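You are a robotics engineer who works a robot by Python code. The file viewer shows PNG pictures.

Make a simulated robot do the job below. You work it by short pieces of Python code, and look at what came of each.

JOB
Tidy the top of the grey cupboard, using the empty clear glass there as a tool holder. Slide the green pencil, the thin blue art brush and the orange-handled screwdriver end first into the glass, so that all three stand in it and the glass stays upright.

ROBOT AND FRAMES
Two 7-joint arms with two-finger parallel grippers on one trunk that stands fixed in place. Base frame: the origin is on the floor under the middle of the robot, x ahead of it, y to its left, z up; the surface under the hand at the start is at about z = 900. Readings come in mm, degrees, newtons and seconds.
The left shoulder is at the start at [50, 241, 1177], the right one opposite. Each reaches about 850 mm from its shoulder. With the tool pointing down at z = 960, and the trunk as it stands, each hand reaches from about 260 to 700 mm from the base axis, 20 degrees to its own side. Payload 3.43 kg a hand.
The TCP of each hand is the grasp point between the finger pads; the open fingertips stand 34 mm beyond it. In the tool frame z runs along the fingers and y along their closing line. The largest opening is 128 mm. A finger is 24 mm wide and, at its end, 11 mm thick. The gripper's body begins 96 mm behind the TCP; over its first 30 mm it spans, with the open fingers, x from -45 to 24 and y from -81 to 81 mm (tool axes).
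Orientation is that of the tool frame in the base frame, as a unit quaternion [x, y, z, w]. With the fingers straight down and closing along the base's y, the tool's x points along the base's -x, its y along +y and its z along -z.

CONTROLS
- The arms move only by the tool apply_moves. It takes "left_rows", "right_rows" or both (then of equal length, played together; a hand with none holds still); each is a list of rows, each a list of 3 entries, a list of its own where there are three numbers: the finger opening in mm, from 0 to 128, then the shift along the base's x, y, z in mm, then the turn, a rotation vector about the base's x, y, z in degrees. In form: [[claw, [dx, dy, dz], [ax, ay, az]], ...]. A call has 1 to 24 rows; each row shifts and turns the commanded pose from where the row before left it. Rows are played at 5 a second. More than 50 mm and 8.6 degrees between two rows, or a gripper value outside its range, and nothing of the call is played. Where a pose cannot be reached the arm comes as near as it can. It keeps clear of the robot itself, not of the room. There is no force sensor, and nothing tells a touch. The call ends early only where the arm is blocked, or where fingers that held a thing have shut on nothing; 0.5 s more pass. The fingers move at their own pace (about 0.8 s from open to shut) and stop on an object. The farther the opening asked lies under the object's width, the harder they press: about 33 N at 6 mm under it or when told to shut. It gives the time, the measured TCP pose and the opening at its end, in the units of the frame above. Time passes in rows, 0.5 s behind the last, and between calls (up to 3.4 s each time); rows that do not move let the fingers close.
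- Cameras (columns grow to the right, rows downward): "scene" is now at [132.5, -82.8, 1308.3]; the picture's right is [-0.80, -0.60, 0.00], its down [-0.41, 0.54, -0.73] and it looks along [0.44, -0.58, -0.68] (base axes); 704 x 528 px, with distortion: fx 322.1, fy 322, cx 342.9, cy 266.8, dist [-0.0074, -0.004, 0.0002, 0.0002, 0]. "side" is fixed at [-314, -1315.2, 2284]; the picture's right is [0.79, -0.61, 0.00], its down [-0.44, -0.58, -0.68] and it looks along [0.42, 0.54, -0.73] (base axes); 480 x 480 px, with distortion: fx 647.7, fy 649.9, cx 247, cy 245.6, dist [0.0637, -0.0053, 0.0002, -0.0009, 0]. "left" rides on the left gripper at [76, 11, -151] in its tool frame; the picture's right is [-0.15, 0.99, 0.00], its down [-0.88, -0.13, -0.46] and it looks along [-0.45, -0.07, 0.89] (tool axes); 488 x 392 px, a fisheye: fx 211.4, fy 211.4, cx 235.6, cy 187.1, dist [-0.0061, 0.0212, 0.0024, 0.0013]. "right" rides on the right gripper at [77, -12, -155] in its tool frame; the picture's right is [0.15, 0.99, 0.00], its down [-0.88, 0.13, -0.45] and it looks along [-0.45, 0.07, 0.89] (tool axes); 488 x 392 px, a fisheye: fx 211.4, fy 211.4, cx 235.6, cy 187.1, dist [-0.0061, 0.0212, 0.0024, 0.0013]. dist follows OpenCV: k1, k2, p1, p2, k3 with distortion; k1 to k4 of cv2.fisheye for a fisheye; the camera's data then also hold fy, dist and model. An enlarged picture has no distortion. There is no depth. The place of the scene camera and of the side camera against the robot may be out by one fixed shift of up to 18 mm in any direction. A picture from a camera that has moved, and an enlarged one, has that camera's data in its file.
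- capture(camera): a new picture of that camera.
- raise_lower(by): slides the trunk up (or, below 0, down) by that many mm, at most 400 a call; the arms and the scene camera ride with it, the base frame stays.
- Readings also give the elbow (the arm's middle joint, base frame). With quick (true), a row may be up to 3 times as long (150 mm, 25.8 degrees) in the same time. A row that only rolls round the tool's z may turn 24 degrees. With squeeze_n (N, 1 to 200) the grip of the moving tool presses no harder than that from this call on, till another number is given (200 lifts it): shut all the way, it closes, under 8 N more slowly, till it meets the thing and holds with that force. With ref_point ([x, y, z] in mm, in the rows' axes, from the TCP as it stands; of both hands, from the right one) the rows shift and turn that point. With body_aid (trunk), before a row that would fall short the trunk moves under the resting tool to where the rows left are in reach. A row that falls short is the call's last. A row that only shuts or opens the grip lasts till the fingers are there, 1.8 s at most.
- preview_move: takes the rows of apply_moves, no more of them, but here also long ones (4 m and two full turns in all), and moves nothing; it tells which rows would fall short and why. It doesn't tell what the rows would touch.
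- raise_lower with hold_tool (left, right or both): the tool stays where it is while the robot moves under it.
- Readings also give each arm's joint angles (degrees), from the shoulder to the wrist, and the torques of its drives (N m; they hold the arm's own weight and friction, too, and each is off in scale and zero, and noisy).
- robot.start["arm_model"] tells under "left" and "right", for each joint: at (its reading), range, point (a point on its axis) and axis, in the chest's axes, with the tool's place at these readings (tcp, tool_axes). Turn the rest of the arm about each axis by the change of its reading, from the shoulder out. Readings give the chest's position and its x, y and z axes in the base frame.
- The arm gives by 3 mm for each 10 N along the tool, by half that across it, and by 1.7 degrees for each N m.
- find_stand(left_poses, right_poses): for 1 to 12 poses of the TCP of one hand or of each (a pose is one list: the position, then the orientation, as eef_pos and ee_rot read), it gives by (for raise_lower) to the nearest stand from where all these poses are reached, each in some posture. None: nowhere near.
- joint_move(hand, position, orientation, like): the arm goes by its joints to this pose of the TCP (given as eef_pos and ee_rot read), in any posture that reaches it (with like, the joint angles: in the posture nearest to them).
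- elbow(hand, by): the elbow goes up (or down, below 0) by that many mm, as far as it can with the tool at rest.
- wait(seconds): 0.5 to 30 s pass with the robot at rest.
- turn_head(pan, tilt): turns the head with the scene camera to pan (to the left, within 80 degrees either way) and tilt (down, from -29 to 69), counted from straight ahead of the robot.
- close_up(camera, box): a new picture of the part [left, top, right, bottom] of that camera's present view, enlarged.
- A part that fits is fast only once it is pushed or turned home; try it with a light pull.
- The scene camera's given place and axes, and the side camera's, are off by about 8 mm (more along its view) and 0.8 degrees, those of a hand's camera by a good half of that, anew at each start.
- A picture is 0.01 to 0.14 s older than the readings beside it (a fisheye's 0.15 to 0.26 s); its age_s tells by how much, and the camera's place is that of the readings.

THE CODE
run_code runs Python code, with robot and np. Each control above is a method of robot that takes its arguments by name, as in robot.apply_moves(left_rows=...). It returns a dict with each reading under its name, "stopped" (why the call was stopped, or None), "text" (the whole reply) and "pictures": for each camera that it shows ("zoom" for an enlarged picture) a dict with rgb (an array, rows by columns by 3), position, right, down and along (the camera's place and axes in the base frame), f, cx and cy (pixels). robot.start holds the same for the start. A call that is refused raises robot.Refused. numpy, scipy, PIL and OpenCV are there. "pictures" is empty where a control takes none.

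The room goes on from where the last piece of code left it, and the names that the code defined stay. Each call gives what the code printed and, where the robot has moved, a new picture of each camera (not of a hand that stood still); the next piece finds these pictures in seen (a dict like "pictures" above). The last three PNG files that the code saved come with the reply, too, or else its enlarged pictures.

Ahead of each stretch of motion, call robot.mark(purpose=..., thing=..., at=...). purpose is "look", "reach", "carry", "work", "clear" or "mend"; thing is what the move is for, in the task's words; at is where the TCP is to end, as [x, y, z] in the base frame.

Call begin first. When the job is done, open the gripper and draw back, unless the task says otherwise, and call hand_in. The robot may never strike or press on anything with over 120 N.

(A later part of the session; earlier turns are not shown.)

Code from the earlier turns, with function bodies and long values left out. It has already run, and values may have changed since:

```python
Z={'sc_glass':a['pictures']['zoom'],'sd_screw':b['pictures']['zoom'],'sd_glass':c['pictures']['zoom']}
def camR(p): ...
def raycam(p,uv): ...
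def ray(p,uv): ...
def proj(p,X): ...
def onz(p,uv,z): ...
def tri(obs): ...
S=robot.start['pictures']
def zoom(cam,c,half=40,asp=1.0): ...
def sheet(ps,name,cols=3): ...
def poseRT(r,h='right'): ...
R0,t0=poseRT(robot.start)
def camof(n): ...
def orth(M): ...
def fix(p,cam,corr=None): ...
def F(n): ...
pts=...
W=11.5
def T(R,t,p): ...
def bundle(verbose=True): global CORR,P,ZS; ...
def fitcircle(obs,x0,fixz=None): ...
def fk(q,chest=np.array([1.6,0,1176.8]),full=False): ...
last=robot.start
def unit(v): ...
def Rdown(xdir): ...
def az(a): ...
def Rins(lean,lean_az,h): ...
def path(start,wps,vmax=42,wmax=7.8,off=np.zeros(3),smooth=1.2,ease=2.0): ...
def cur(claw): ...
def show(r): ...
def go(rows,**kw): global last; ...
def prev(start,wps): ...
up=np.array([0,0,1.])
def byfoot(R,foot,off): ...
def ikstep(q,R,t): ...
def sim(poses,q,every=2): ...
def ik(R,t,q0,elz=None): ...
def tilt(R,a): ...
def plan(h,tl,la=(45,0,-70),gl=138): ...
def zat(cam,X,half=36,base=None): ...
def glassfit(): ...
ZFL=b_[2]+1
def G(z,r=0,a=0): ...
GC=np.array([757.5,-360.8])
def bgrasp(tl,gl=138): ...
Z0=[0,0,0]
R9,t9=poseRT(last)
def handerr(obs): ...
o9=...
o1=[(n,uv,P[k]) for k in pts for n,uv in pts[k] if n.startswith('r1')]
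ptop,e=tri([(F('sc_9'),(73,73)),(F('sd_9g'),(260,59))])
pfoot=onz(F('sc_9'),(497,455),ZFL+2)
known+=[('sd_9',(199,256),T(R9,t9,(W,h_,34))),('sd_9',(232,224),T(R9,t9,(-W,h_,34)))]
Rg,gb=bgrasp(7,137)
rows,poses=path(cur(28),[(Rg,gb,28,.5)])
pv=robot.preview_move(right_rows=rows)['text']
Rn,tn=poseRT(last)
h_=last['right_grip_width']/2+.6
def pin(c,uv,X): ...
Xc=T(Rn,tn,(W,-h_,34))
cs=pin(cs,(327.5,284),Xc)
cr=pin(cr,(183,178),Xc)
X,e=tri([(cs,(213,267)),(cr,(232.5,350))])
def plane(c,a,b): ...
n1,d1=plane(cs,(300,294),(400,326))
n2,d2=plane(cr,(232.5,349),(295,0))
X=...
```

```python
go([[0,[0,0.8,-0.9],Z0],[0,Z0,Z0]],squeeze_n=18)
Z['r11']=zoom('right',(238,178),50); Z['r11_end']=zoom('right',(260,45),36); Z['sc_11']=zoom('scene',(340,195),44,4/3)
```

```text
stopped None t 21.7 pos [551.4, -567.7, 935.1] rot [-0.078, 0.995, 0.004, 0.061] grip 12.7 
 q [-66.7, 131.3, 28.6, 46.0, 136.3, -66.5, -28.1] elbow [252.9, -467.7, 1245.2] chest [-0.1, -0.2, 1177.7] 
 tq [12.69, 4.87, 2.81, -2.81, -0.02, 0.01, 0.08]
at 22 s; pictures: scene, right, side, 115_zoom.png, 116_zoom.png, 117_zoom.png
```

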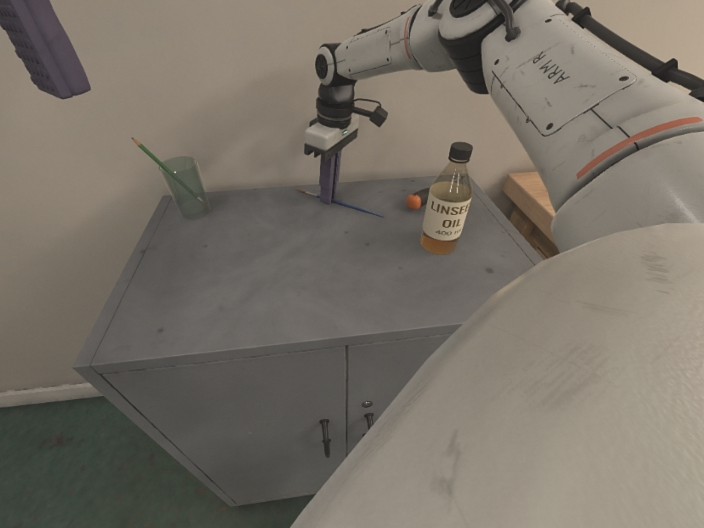

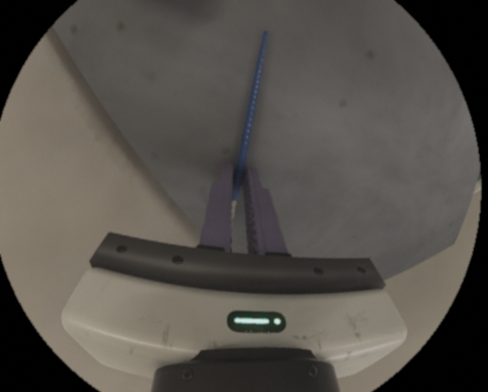

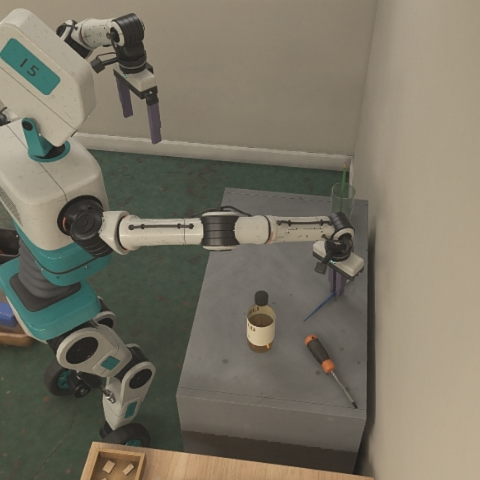

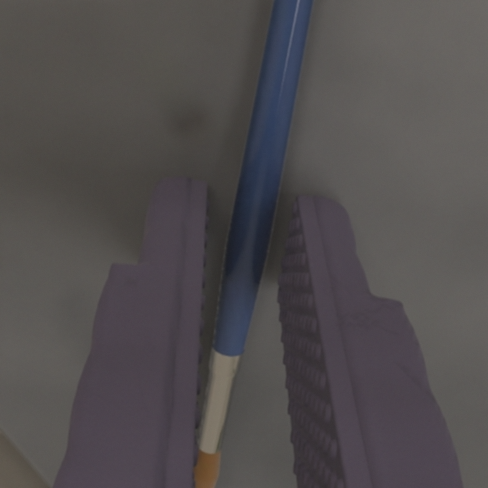

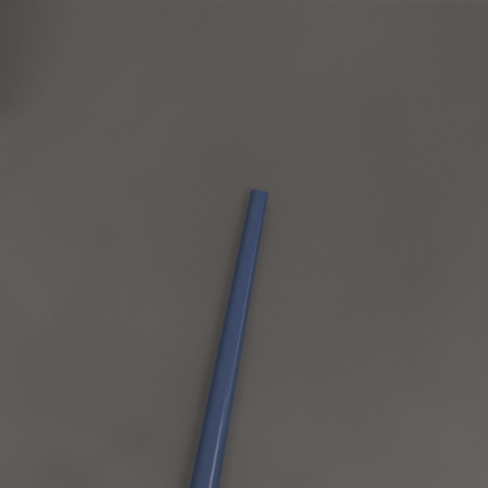

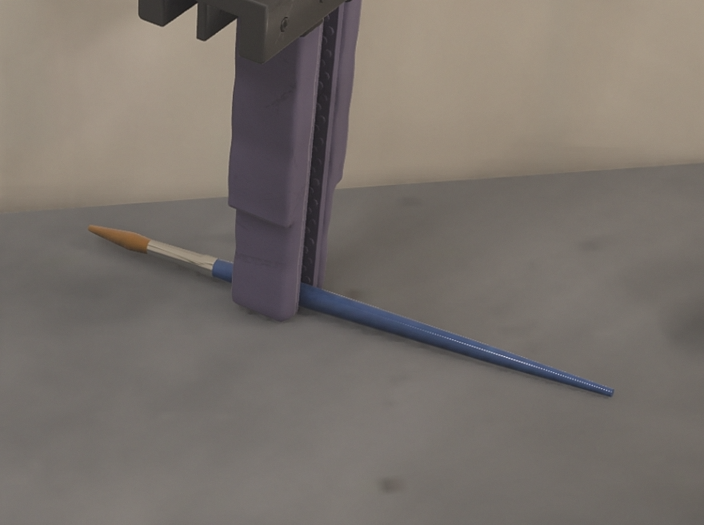

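```python
r=robot.capture(camera='right'); print(r['text'])
Z['r11']=zoom('right',(238,178),50); Z['r11_end']=zoom('right',(260,45),36); Z['sc_11']=zoom('scene',(340,195),44,4/3)
```

```text
taken
at 22 s; pictures: 120_zoom.png, 121_zoom.png, 122_zoom.png
```

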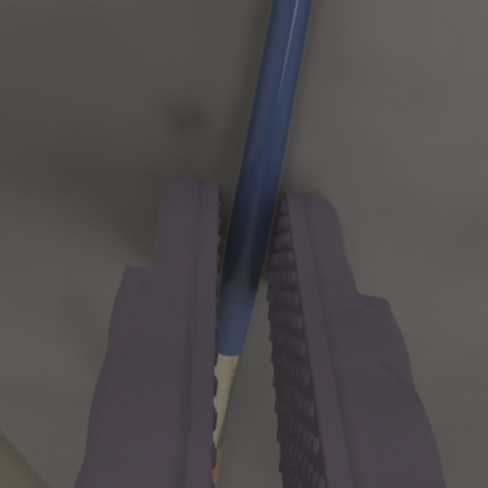

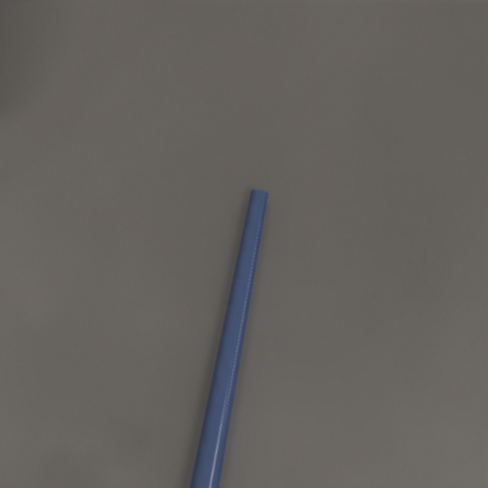

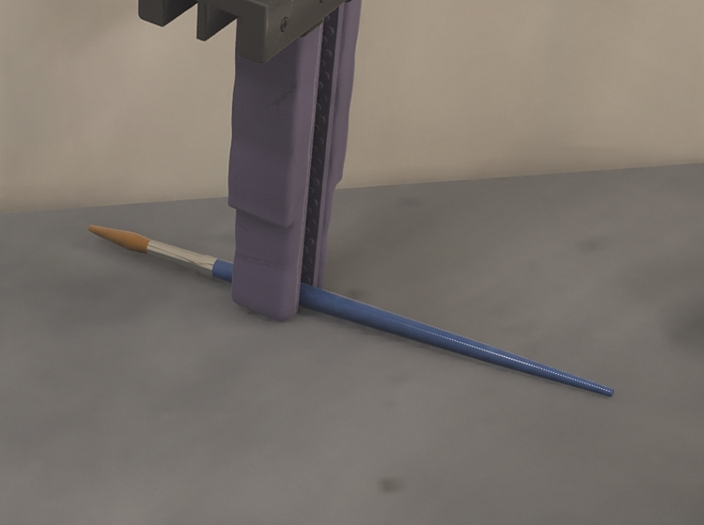

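```python
a_,b_=glassfit(); print(a_,b_); GC=a_[:2]; ZRIM=a_[2]; ZFL=ZRIM-97.5
ptop,e=tri([(F('sc_9'),(73,73)),(F('sd_9g'),(260,59))]); pfoot=onz(F('sc_9'),(497,455),ZFL+2); print(ptop-G(ZFL),pfoot-G(ZFL))
Rn,tn=poseRT(last)
be,e=tri([(F('sc_11'),(613,392.5)),(F('r11_end'),(260,191))]); off=Rn.T@(be-tn); offt=Rn.T@(P['btip']-tn); print(off,offt,e)
tl=np.degrees(np.arctan2(offt[2]-off[2],off[0]-offt[0])); print(tl)
NW=np.array([.706,-.708,0]); wall=lambda X:(X-P['spotG'])@NW
h=-3
Rc=tilt(Rins(19.5,22,h),-tl); tc=byfoot(Rc,G(ZFL+3)+[-5,-19,0],off)
Ra=tilt(Rins(19.5,15,h-3),-tl); ta=byfoot(Ra,G(ZRIM+22)+[11,-11,0],off)
Rm=tilt(Rins(58,-8,-15),-tl); tm=np.array([632,-425,1110.])
Rm2=tilt(Rins(32,0,-12),-tl); tm2=byfoot(Rm2,G(ZRIM+38)+[-65,-18,0],off)
wps=[(tilt(Rn,-3),tn+45*up+[0,8,0],0),(Rm,tm,0),(Rm2,tm2,0),(Ra,ta,0)]
rows,poses=path(cur(0),wps)
for p in poses: print(p[1].round(),(p[1]+p[0]@off-G(ZRIM)).round(),round(wall(p[1]+p[0]@offt)))
print(robot.preview_move(right_rows=rows)['text']); prev(cur(0),wps+[(Rc,tc,0)])
sim(poses,last['right_joint angles'],2)
```

```text
[ 759.5 -360.3 1009.3   36.1] [232557.7 -69877.2    916.2 241998.9]
[ 41.7  46.  154. ] [-16.6 -17.5   2. ]
[136.4   2.1  18.2] [-88.5  -0.   41.9] [0.1 0.1]
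6.015791450078778
[ 551. -568.  935.] [-340. -226. -109.] -30
[ 551. -566.  945.] [-340. -224. -101.] -31
[ 554. -557.  971.] [-335. -214.  -80.] -34
[ 565. -537. 1000.] [-321. -189.  -61.] -36
[ 580. -512. 1026.] [-302. -157.  -47.] -38
[ 595. -486. 1051.] [-280. -125.  -33.] -41
[ 611. -460. 1076.] [-256.  -93.  -19.] -45
[ 629. -437. 1100.] [-229.  -66.   -5.] -47
[ 652. -417. 1121.] [-195.  -47.    6.] -46
[ 680. -402. 1141.] [-154.  -36.   15.] -41
[ 709. -389. 1159.] [-110.  -27.   25.] -36
[ 736. -377. 1170.] [-68. -20.  30.] -33
[ 760. -367. 1173.] [-27. -15.  29.] -31
[ 777. -361. 1169.] [  1. -12.  24.] -30
[ 783. -359. 1168.] [ 11. -11.  22.] -30
every row is in reach
every row is in reach
0 [ 551. -568.  935.] [-66. 131.  28.  47. 136. -66. -28.] el [ 251. -469. 1246.] wr [ 523. -572. 1169.]
2 [ 554. -557.  971.] [-58. 129.  26.  54. 133. -65. -24.] el [ 233. -476. 1270.] wr [ 513. -562. 1203.]
4 [ 580. -512. 1026.] [-44. 130.  22.  69. 127. -56.  -6.] el [ 207. -475. 1310.] wr [ 500. -507. 1248.]
6 [ 611. -460. 1076.] [-36. 136.  18.  80. 120. -45.  16.] el [ 200. -452. 1350.] wr [ 492. -438. 1279.]
8 [ 652. -417. 1121.] [-33. 146.  14.  84. 113. -32.  36.] el [ 210. -411. 1383.] wr [ 495. -381. 1294.]
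10 [ 709. -389. 1159.] [-36. 159.   5.  82. 100. -14.  59.] el [ 237. -349. 1402.] wr [ 514. -348. 1286.]
12 [ 760. -367. 1173.] [-47. 149.  25.  77.  44. -22.  95.] el [ 261. -395. 1346.] wr [ 539. -335. 1249.]
14 [ 783. -359. 1168.] [-57. 144.  37.  74.  23. -24. 103.] el [ 276. -414. 1305.] wr [ 553. -337. 1218.]
at 22 s; pictures: scene, side
```

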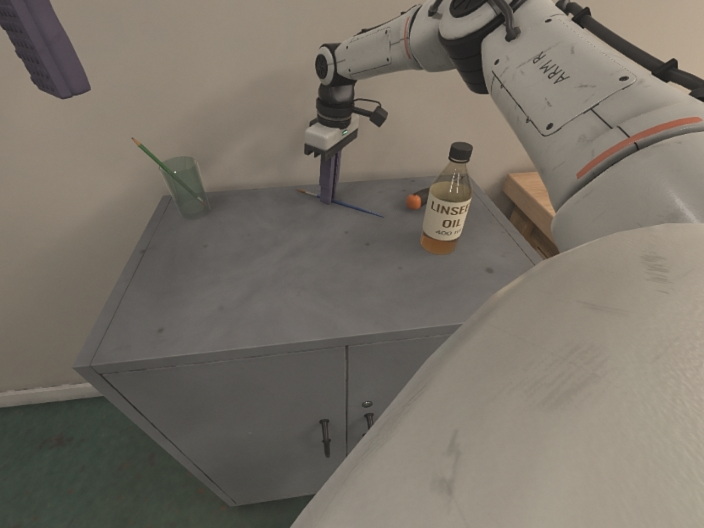

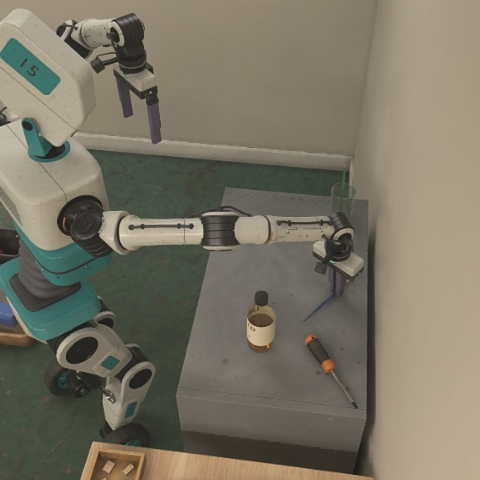

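```python
Ra=tilt(Rins(19.5,15,-10),-tl); ta=byfoot(Ra,G(ZRIM+22)+[11,-11,0],off)
Rm=tilt(Rins(58,-14,-21),-tl); tm=np.array([632,-420,1110.])
Rm2=tilt(Rins(32,-3,-18),-tl); tm2=byfoot(Rm2,G(ZRIM+38)+[-65,-12,0],off)
wps=[(tilt(Rn,-3),tn+45*up+[0,8,0],0),(Rm,tm,0),(Rm2,tm2,0,.85),(Ra,ta,0,.75)]
rows,poses=path(cur(0),wps)
pv=robot.preview_move(right_rows=rows)['text']; pv2=prev(cur(0),wps+[(Rc,tc,0)])['text']
sim(poses,last['right_joint angles'],2)
if 'every' in pv and 'every' in pv2:
    robot.mark(purpose='carry',thing='thin blue art brush',at=tc.round().tolist())
    go(rows); print('aim',ta)
    Rn,tn=poseRT(last)
    Z['r12']=zoom('right',(260,45),36); Z['sc_12']=zat('scene',G(ZRIM+15),52); Z['sd_12']=zat('side',G(ZRIM+10),40)
    for n in ['r12','sc_12','sd_12']: print(n,proj(F(n),[tn+Rn@off,G(ZRIM)]).round().tolist())
```

```text
every row is in reach
0 [ 551. -568.  935.] [-66. 131.  28.  47. 136. -66. -28.] el [ 251. -469. 1246.] wr [ 523. -572. 1169.]
2 [ 555. -556.  973.] [-57. 129.  26.  54. 133. -65. -23.] el [ 232. -476. 1271.] wr [ 513. -560. 1205.]
4 [ 582. -507. 1029.] [-43. 131.  21.  71. 126. -54.  -1.] el [ 207. -471. 1316.] wr [ 500. -496. 1250.]
6 [ 614. -452. 1081.] [-35. 140.  15.  82. 119. -43.  25.] el [ 206. -436. 1364.] wr [ 494. -417. 1281.]
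8 [ 655. -410. 1124.] [-33. 152.  11.  85. 111. -32.  47.] el [ 219. -383. 1397.] wr [ 500. -356. 1294.]
10 [ 705. -385. 1157.] [-36. 165.   3.  82.  99. -17.  68.] el [ 243. -322. 1408.] wr [ 518. -324. 1287.]
12 [ 749. -366. 1174.] [-41. 166.   5.  78.  53. -17. 111.] el [ 266. -316. 1389.] wr [ 537. -310. 1261.]
14 [ 779. -358. 1169.] [-50. 155.  20.  75.  25. -25. 119.] el [ 282. -366. 1344.] wr [ 552. -318. 1222.]
15 [ 783. -356. 1168.] [-52. 154.  22.  74.  21. -26. 120.] el [ 284. -371. 1336.] wr [ 555. -320. 1216.]
stopped None t 25.3 pos [784.1, -355.8, 1166.2] rot [0.009, 0.777, -0.092, 0.623] grip 7.6 
 q [-61.6, 142.6, 46.7, 73.3, 27.1, -31.4, 92.6] elbow [282.3, -418.0, 1283.4] chest [0.5, -0.8, 1176.4] 
 tq [15.66, 3.58, 5.59, -3.05, -0.66, -0.21, 0.1]
aim [ 782.9 -356.4 1167.6]
r12 [[258.0, 204.0], [374.0, 10.0]]
sc_12 [[355.0, 234.0], [368.0, 302.0]]
sd_12 [[275.0, 224.0], [238.0, 255.0]]
at 25 s; pictures: scene, right, side, 129_zoom.png, 131_zoom.png, 133_zoom.png
```

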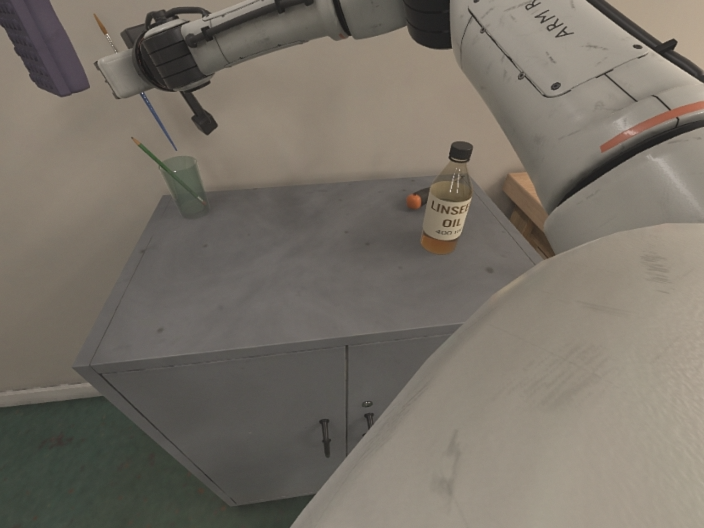

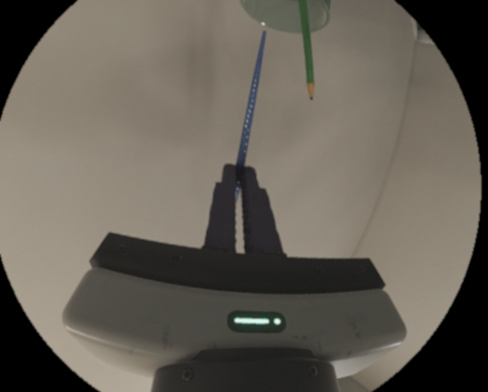

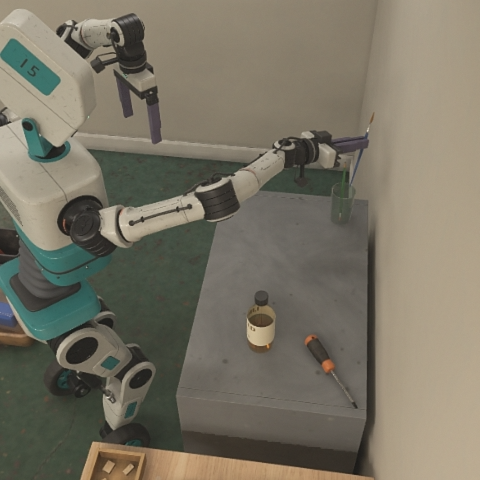

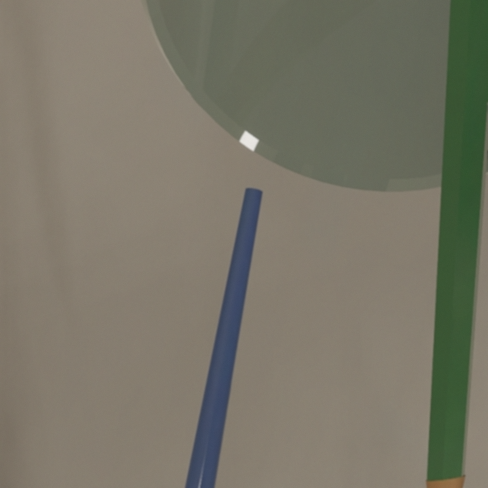

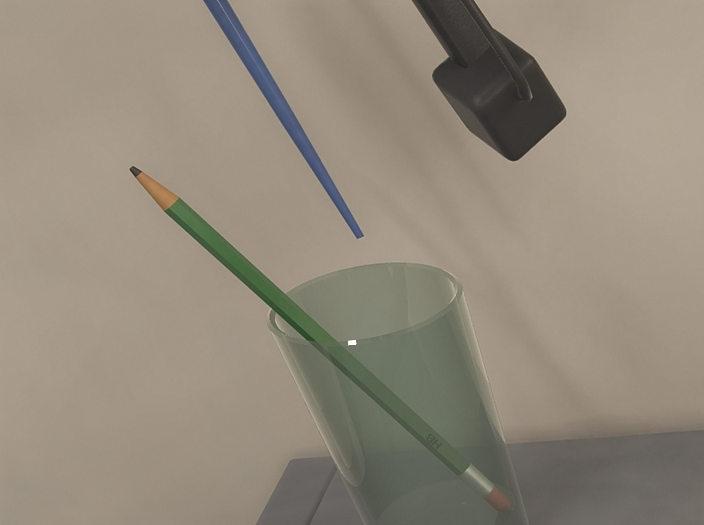

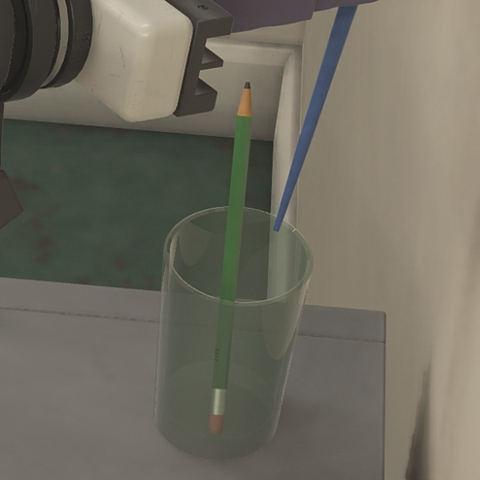

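```python
be,e=tri([(F('sc_12'),(361,237)),(F('sd_12'),(276.5,230)),(F('r12'),(254,189))]); print(be-G(ZRIM),e,tn+Rn@off-G(ZRIM))
off=Rn.T@(be-tn); print(off)
pfoot,e=tri([(F('sc_12'),(506,507)),(F('sd_12'),(215,430))]); print(pfoot-G(ZFL),e)
tc=byfoot(Rc,G(ZFL+3.5)+[-5,-19,0],off)
rows,poses=path(cur(0),[(Rc,tc,0,.55)])
def segd(a,b,c,d):
    A=np.linspace(a,b,120);B=np.linspace(c,d,120);return np.linalg.norm(A[:,None]-B[None],axis=2).min()
def fingd(R,t,w,a,b):
    L=(np.linspace(a,b,120)-t)@R
    d1=np.linalg.norm(np.maximum(0,np.maximum(L-[12,w/2+11,34],np.array([-12,-w/2-11,-5])-L)),axis=1)
    d2=np.linalg.norm(np.maximum(0,np.maximum(L-[12,w/2+17,-3],np.array([-12,-w/2-17,-96])-L)),axis=1)
    return min(d1.min(),d2.min())
ds=[(segd(p[1]+p[0]@off,p[1]+p[0]@offt,pfoot,ptop),fingd(p[0],p[1],20,pfoot,ptop)) for p in poses]; print(np.min(ds,0))
pv=robot.preview_move(right_rows=rows)['text']; print(pv)
if 'every' in pv and np.min(ds)>6:
    robot.mark(purpose='carry',thing='thin blue art brush',at=tc.round().tolist())
    go(rows); print('aim',tc)
    Rn,tn=poseRT(last); print(tn+Rn@off-G(ZFL))
    Z['r13']=zat('right',G(ZRIM-25),85); Z['sc_13']=zat('scene',G(ZRIM-25),44); Z['sd_13']=zat('side',G(ZRIM-10),40)
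```

```text
[ 11.5 -11.7  18.7] [0.3 0.5 0.4] [ 12.  -10.   20.6]
[138.5   0.6  18.4]
[-17.6 -16.9   2.5] [0.3 0.3]
[11.5 14.3]
every row is in reach
stopped None t 27.0 pos [764.5, -360.8, 1053.8] rot [-0.037, 0.774, -0.054, 0.63] grip 7.6 
 q [-66.4, 143.1, 31.1, 77.2, -11.2, -30.4, 136.2] elbow [292.1, -419.5, 1261.7] chest [0.6, -0.8, 1176.8] 
 tq [16.3, 3.02, 4.42, -3.09, -0.31, -1.05, 0.01]
aim [ 765.2 -361.3 1053.4]
[ -5.1 -17.9   3.7]
at 27 s; pictures: scene, right, side, 138_zoom.png, 140_zoom.png, 142_zoom.png
```

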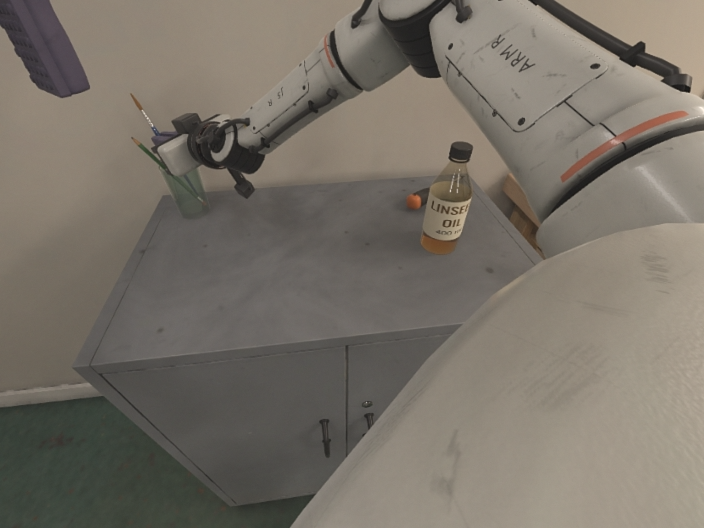

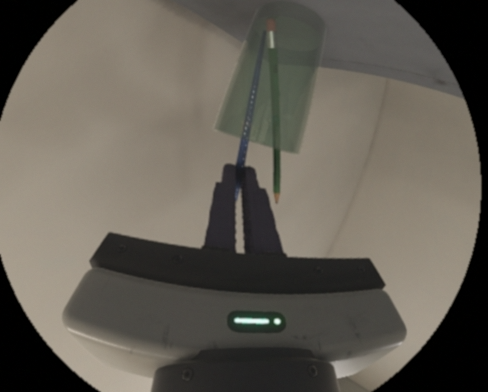

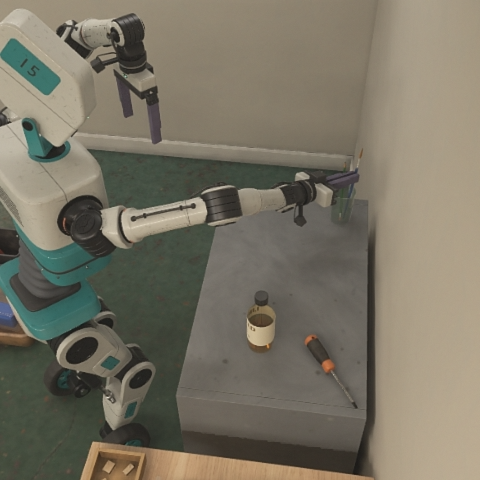

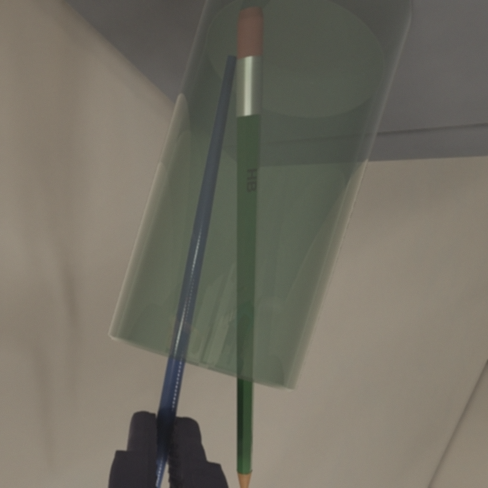

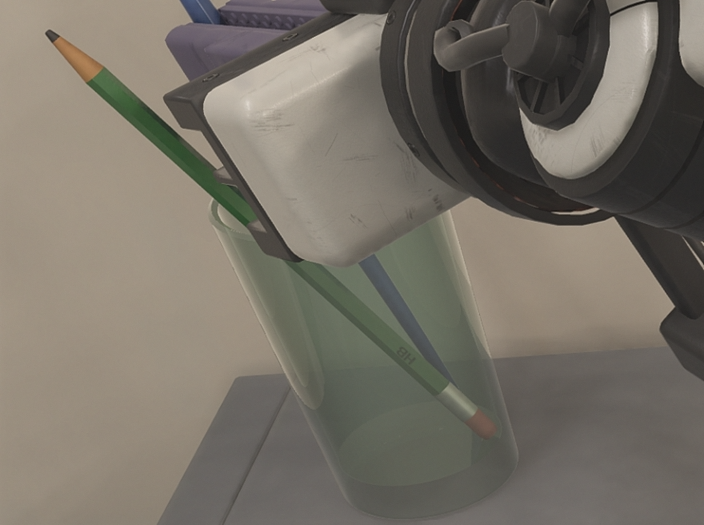

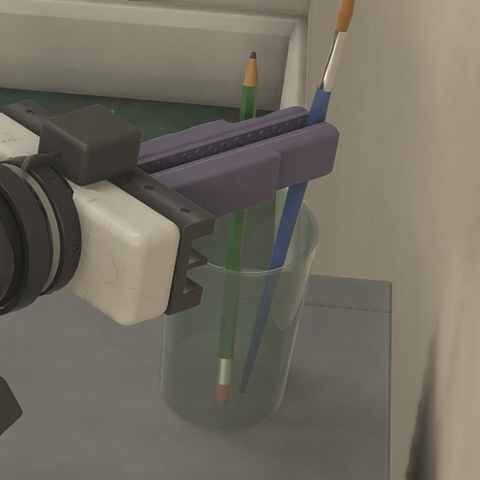

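```python
back=(tilt(Rn,6),tn-60*Rn[:,2]+14*up,22)
robot.mark(purpose='clear',thing='thin blue art brush',at=back[1].round().tolist())
rows,_=path(cur(20),[back])
go([[20,Z0,Z0],[20,Z0,Z0]]+rows)
Z['sc_14']=zat('scene',G(ZRIM+5),66); Z['sd_14']=zat('side',G(ZRIM+10),44); Z['sd_14s']=robot.close_up(camera='side',box=[290,320,380,420])['pictures']['zoom']
BOT=P['cap'][:2]
def clear(poses,q):
    hp=np.array([[x,y,z] for x in(-25,25) for y in(-70,0,70) for z in(-96,-135)]+[[-45,y,z] for y in(-25,25) for z in (-96,-140)]+[[x,y,z] for x in(60,100) for y in(-30,5) for z in(-140,-185)]+[[x,y,34] for x in(-12,12) for y in(-42,42)])
    out=[]
    for p in poses:
        q=ikstep(q,p[0],p[1]); ps=fk(q,full=True)[2]
        X=hp@p[0].T+p[1]; A=np.linspace(ps[3],ps[5],20)
        db=lambda X:np.hypot(np.maximum(0,np.linalg.norm(X[:,:2]-BOT,axis=1)-36),np.maximum(0,X[:,2]-1092)).min()
        out.append([db(X),db(A)-48,20-wall(X).max(),20-wall(A).max()-48])
    return np.min(out,0)
us=unit((P['shole']-P['stip'])*[1,1,0]); gs=P['stip']+165*us; gs[2]=937; Rs=Rdown(-us)
wps=[(Rins(48,-10,-17),np.array([615,-400,1072.]),35),(Rs,gs+85*up+[12,12,0],60),(Rs,gs+45*up,60)]
rows,poses=path(cur(22),wps)
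print(len(rows),robot.preview_move(right_rows=rows)['text'],clear(poses,last['right_joint angles']))
sim(poses,last['right_joint angles'],2)
```

```text
stopped None t 29.1 pos [704.2, -359.8, 1079.6] rot [-0.036, 0.806, -0.058, 0.587] grip 23.0 
 q [-50.9, 138.4, 24.4, 94.1, 5.5, -30.6, 120.8] elbow [245.0, -442.2, 1317.1] chest [-0.5, -0.6, 1176.0] 
 tq [13.44, 3.47, 5.11, -3.39, -0.54, -0.75, 0.12]
21 every row is in reach [ 46.  110.1  54.4  87.8]
0 [ 704. -360. 1080.] [-50. 138.  24.  95.   5. -31. 121.] el [ 245. -443. 1313.] wr [ 480. -348. 1151.]
2 [ 685. -369. 1078.] [-43. 142.  16.  98.  19. -27. 118.] el [ 236. -426. 1345.] wr [ 471. -346. 1174.]
4 [ 646. -386. 1075.] [-34. 159.  -1.  99.  47. -12. 115.] el [ 229. -351. 1407.] wr [ 462. -348. 1218.]
6 [ 609. -411. 1070.] [-34. 177. -21.  98.  57.  12. 119.] el [ 239. -264. 1424.] wr [ 456. -372. 1246.]
8 [ 575. -451. 1063.] [-32. 171. -27.  96.  47.  23. 109.] el [ 229. -300. 1425.] wr [ 438. -431. 1254.]
10 [ 542. -493. 1055.] [-32. 164. -31.  91.  38.  34.  98.] el [ 221. -336. 1419.] wr [ 424. -490. 1260.]
12 [ 509. -534. 1048.] [-33. 158. -35.  84.  29.  44.  88.] el [ 218. -367. 1407.] wr [ 415. -544. 1264.]
14 [ 476. -576. 1040.] [-35. 153. -37.  75.  20.  54.  77.] el [ 218. -395. 1390.] wr [ 409. -591. 1266.]
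16 [ 443. -618. 1033.] [-38. 147. -38.  66.  13.  63.  66.] el [ 219. -419. 1369.] wr [ 404. -632. 1265.]
18 [ 411. -660. 1024.] [-41. 143. -38.  57.   6.  69.  53.] el [ 221. -439. 1346.] wr [ 398. -666. 1260.]
20 [ 386. -689.  991.] [-45. 138. -37.  54.   4.  68.  46.] el [ 221. -456. 1323.] wr [ 386. -689. 1227.]
21 [ 383. -691.  982.] [-46. 138. -37.  54.   4.  67.  45.] el [ 221. -459. 1319.] wr [ 383. -691. 1218.]
at 29 s; pictures: scene, right, side, 146_zoom.png, 148_zoom.png, 149_zoom.png
```

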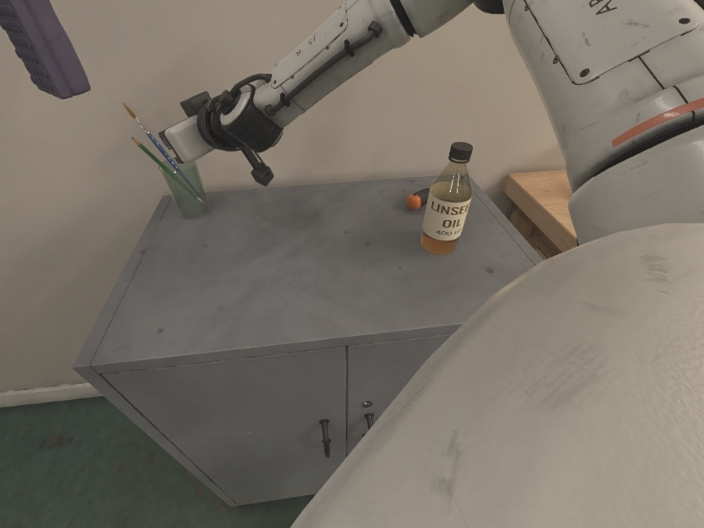

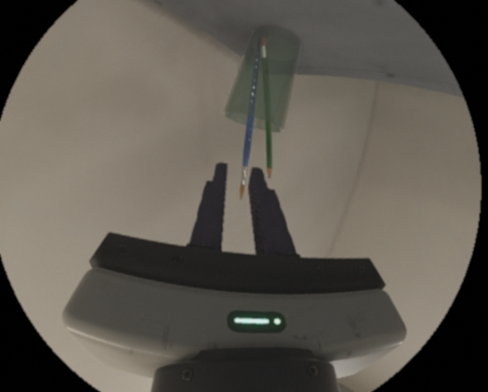

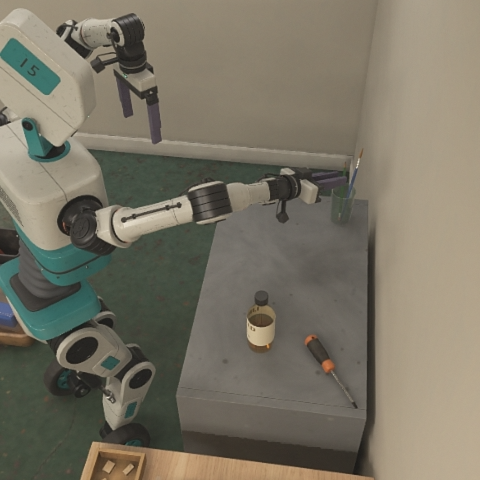

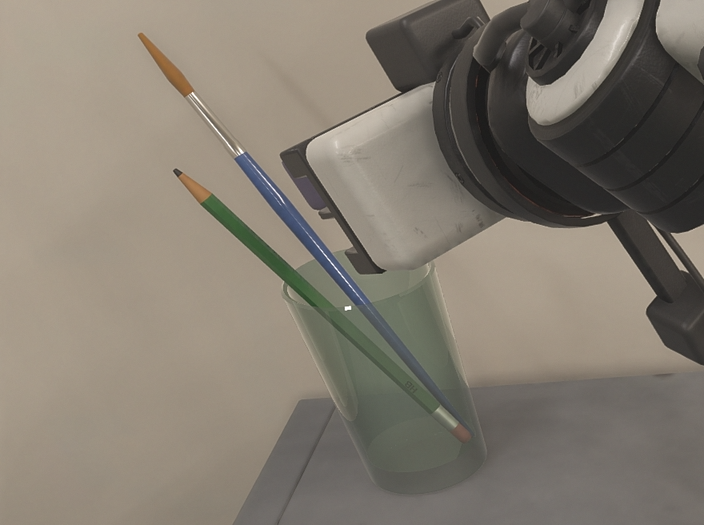

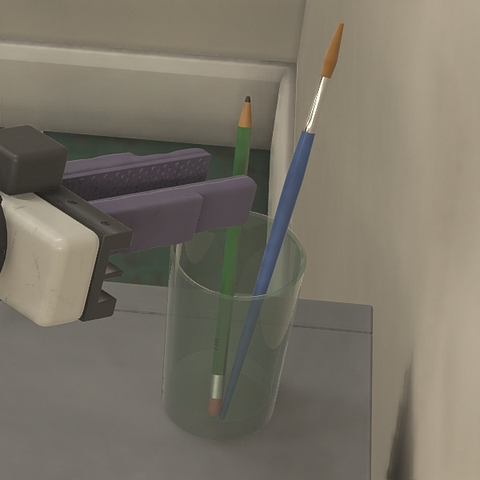

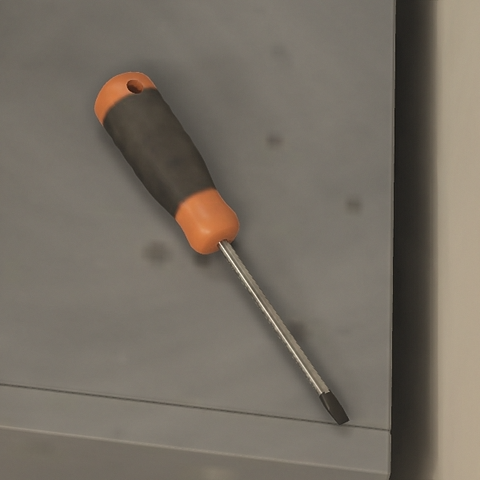

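```python
btop,e=tri([(F('sc_14'),(140,34)),(F('sd_14'),(341,24))]); print(btop-G(ZFL),e)
bfer,e=tri([(F('sc_14'),(240,156)),(F('sd_14'),(308.5,131))]); bfoot=btop+unit(bfer-btop)*225; print(bfoot-G(ZFL),onz(F('sd_14'),(223,417),ZFL+1)-G(ZFL))
bfoot=onz(F('sd_14'),(223,417),ZFL+1)
ptop,e=tri([(F('sc_14'),(174.5,170)),(F('sd_14'),(248,97))]); pfoot,e=tri([(F('sc_14'),(467,438)),(F('sd_14'),(214,412))]); print(ptop-G(ZFL),pfoot-G(ZFL))
offs=np.array([165,0,31.])
def sim2(poses,q,elz,every=2):
    for i,p in enumerate(poses):
        q,e=ik(p[0],p[1],np.array(q,float),elz)
        if i%every==0: print(i,q.round(),end=' | ')
    print()
for via in [(Rins(48,-10,-17),np.array([615,-400,1072.]),35),(Rins(55,-8,-20),np.array([612,-395,1065.]),35)]:
    wps=[via,(Rs,gs+85*up+[12,12,0],60),(Rs,gs+45*up,60)]
    rows,poses=path(cur(22),wps); sim2(poses,last['right_joint angles'],1320)
    for h in (-12,-4,5):
        Rd=tilt(Rins(22,-85,h),3); td=byfoot(Rd,G(ZFL+3)+[-7,20,0],offs)
        Rt=tilt(Rins(12,-70,h-5),3); tt=byfoot(Rt,G(ZRIM+22)+[-8,-2,0],offs)
        print(h,end=' '); prev(cur(22),wps+[(Rs,gs,60),(Rs,gs+90*up,0),(Rins(52,-25,-22),np.array([600,-420,1140.]),0),(Rt,tt,0),(Rd,td,0)])
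```

```text
[ 78.6  21.6 200.4] [0.4 0.4]
[-15.5 -19.    0.1] [-15.7 -19.9   1. ]
[ 41.8  45.6 154.3] [-18.5 -15.5   2.9]
0 [-49. 140.  21.  95.   4. -31. 125.] | 2 [-47. 136.  25.  98.  25. -30. 103.] | 4 [-43. 131.  31.  99.  61. -38.  72.] | 6 [-38. 127.  31.  98.  81. -46.  52.] | 8 [-29. 123.  20.  96.  97. -44.  21.] | 10 [-22. 121.  10.  91. 114. -47. -11.] | 12 [-19. 120.   4.  84. 126. -54. -40.] | 14 [-20. 121.  -1.  75. 133. -62. -64.] | 16 [-24. 123.  -4.  66. 138. -70. -86.] | 18 [ -30.  126.  -10.   57.  144.  -74. -107.] | 20 [ -39.  131.  -25.   54.  164.  -68. -125.] | 
-12 every row is in reach
-4 every row is in reach
5 right hand would fall short: row 8 (row 8: joint 1, 7 at its end (1 is at the shoulder); short by 31.0 mm and 3.0 degrees; another posture of the arm reaches the last pose; with body_aid the robot looks for a place from which the rows are in reach)
0 [-49. 140.  21.  95.   4. -31. 125.] | 2 [-47. 136.  26.  97.  26. -30. 102.] | 4 [-44. 132.  32.  97.  64. -38.  68.] | 6 [-43. 131.  36.  94.  84. -50.  51.] | 8 [-37. 126.  29.  93.  97. -51.  27.] | 10 [-28. 123.  18.  90. 110. -52.  -4.] | 12 [-23. 121.   9.  84. 122. -57. -32.] | 14 [-22. 122.   3.  76. 130. -63. -58.] | 16 [-25. 123.  -3.  67. 136. -70. -82.] | 18 [ -30.  125.   -9.   58.  143.  -74. -106.] | 20 [ -39.  131.  -25.   54.  164.  -68. -125.] | 
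-12 every row is in reach
-4 every row is in reach
5 right hand would fall short: row 8 (row 8: joint 1, 7 at its end (1 is at the shoulder); short by 31.0 mm and 3.0 degrees; another posture of the arm reaches the last pose; with body_aid the robot looks for a place from which the rows are in reach)
at 29 s; pictures: scene, side
```

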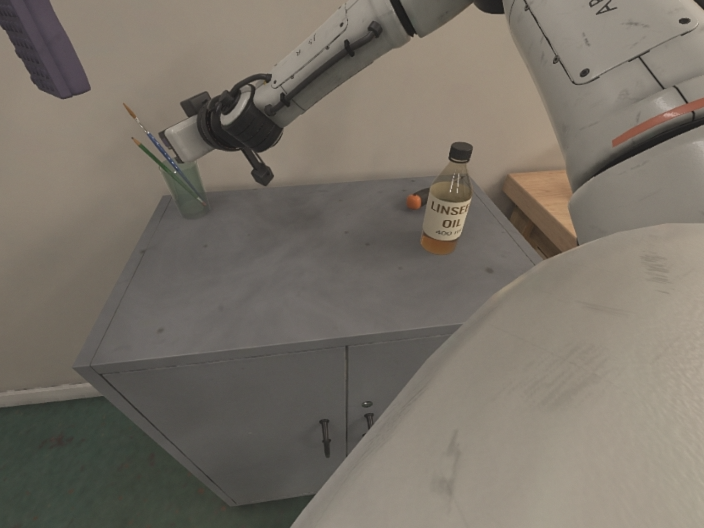

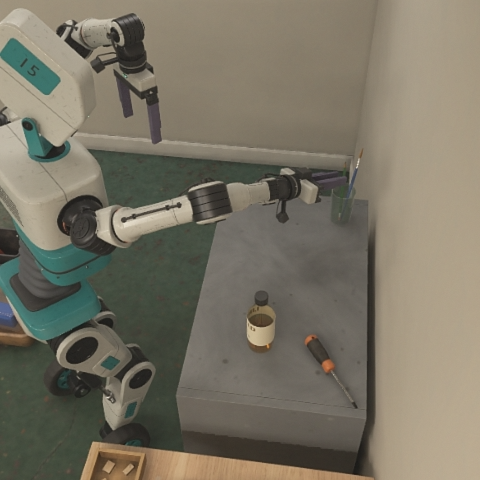

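```python
wps=[(Rins(52,-8,-18),np.array([612,-398,1068.]),35),(Rs,gs+85*up+[14,10,0],58),(Rs,gs+45*up,58)]
rows,poses=path(cur(22),wps)
pv=robot.preview_move(right_rows=rows)['text']; print(len(rows),pv,clear(poses,last['right_joint angles']))
if 'every' in pv:
    robot.mark(purpose='reach',thing='orange-handled screwdriver',at=gs.round().tolist())
    go(rows); print('aim',gs+45*up)
    Rn,tn=poseRT(last)
    Z['r15']=zoom('right',(243,148),52); Z['r15_tip']=zoom('right',(255,70),48); Z['sd_15']=robot.close_up(camera='side',box=[240,280,380,420])['pictures']['zoom']
```

```text
21 every row is in reach [ 47.8 110.1  53.7  87.1]
stopped None t 33.7 pos [386.4, -687.9, 980.4] rot [-0.635, 0.772, 0.001, 0.0] grip 56.9 
 q [-39.3, 107.8, 21.8, 54.8, 112.2, -83.0, -106.5] elbow [128.4, -534.2, 1245.1] chest [-1.2, -0.3, 1177.3] 
 tq [8.62, 10.77, 4.23, -1.49, -0.17, -0.01, 0.16]
aim [ 383.4 -691.3  982. ]
at 34 s; pictures: scene, right, side, 161_zoom.png, 162_zoom.png, 163_zoom.png
```

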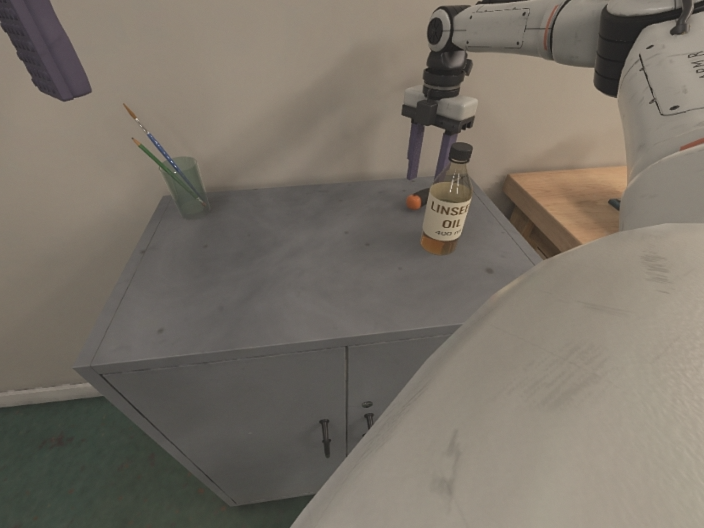

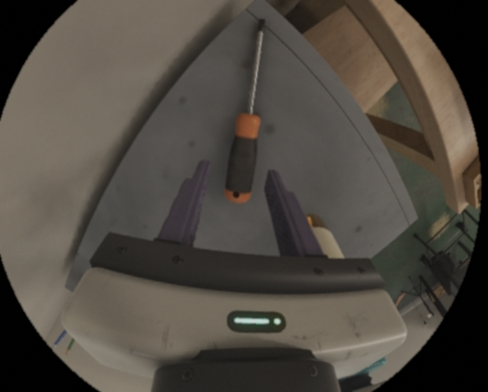

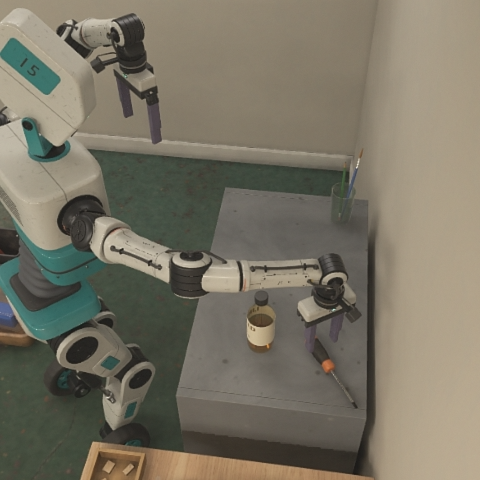

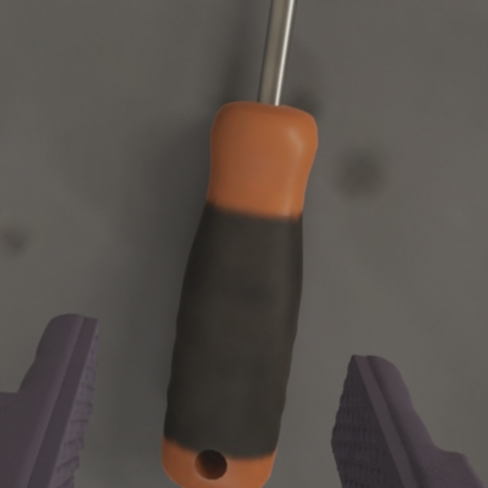

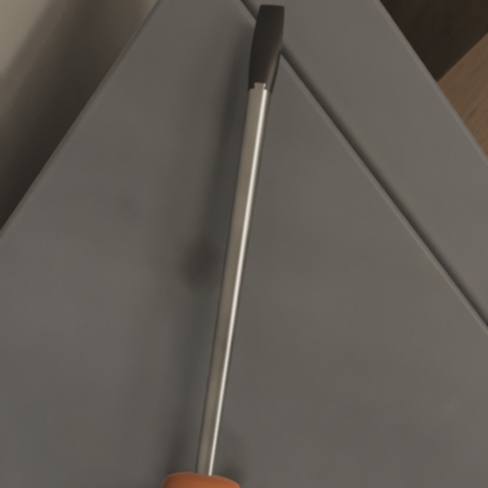

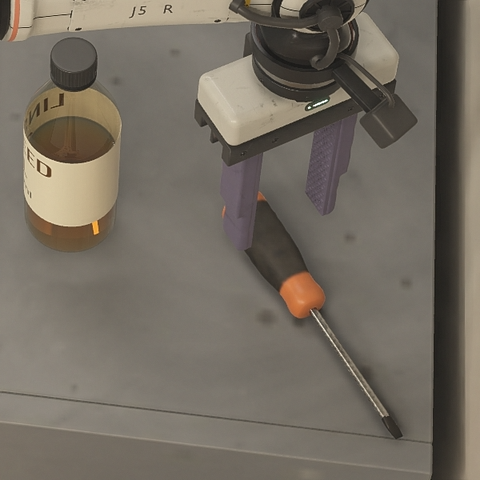

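```python
Rhc=R0.T@orth(camR(S['right'])); thc=R0.T@(S['right']['position']-t0)
def now(p=None):
    p=p or robot.capture(camera='right')['pictures']['right']
    R=orth(camR(p))@Rhc.T; return R,p['position']-R@thc
Rn,tn=now(); print(tn,last['right_eef_pos'])
print(handerr([('r15',(211,464),P['shole']),('r15',(360,171),P['spot3']),('r15',(14,240),P['spot5']),('r15_tip',(272,6),P['stip'])]))
st,e=tri([(F('r15_tip'),(272,6)),(F('sd_screw'),(343,421)),(F('r0_screw'),(99,234))]); print(st,e)
c=F('r15')
for a,b,z in [((270,10),(295,12),912),((221,106),(310,115),913),((212,130),(318,140),913),((207,200),(304,210),914),((183,285),(302,297),915),((174,345),(293,358),915),((163,440),(276,452),915)]:
    A,B=onz(c,a,z),onz(c,b,z); m=(A+B)/2; print(round(np.linalg.norm(m-st)),round(np.linalg.norm(A-B),1),m,Rn.T@(m-tn))
print(Rn.T@(st-tn))
```

```text
[ 385.7 -687.4  979. ] [386.4, -687.9, 980.4]
(array([ 1.4, -1.7,  3.5]), array([0.3, 0.4, 0.4, 0.7]))
[ 353.1 -852.5  905. ] [1.6 0.8 1. ]
90 5.7 [ 367.8 -764.2  912. ] [78.9  3.3 66.8]
112 21.3 [ 371.9 -742.9  913. ] [57.2  3.3 65.9]
117 25.6 [ 372.1 -737.3  913. ] [51.7  4.1 65.9]
134 24.2 [ 374.7 -720.9  914. ] [35.1  4.7 64.9]
156 30.9 [ 378.5 -699.1  915. ] [13.   5.1 64. ]
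173 31.9 [ 381.2 -682.4  915. ] [-3.9  5.5 64. ]
201 32.0 [ 386. -654.  915.] [-32.7   6.2  64.1]
[168.5   1.   73.6]
at 34 s; pictures: none, as the robot has not moved
```

```python
us=unit([386-367.8,-654+764.2,0]); gs=np.array([381.2,-682.4,0])-5*us; gs[2]=937; Rs=Rdown(-us)
robot.mark(purpose='reach',thing='orange-handled screwdriver',at=gs.round().tolist())
rows,poses=path((Rn,tn,58),[(Rs,gs,52,.6)])
go(rows+[[0,Z0,Z0]],squeeze_n=35); print('aim',gs)
Z['r16']=zoom('right',(243,160),60); Z['r16_tip']=zoom('right',(262,40),36); Z['sd_16']=robot.close_up(camera='side',box=[290,320,380,420])['pictures']['zoom']
```

```text
stopped None t 35.9 pos [379.6, -690.7, 938.2] rot [-0.646, 0.763, 0.0, 0.0] grip 32.5 
 q [-44.2, 106.0, 21.9, 55.9, 113.1, -77.8, -108.3] elbow [126.9, -534.6, 1229.1] chest [-1.2, -0.3, 1177.3] 
 tq [8.05, 10.74, 4.39, -1.58, -0.11, -0.11, 0.07]
aim [ 380.4 -687.3  937. ]
at 36 s; pictures: scene, right, side, 167_zoom.png, 168_zoom.png, 169_zoom.png
```

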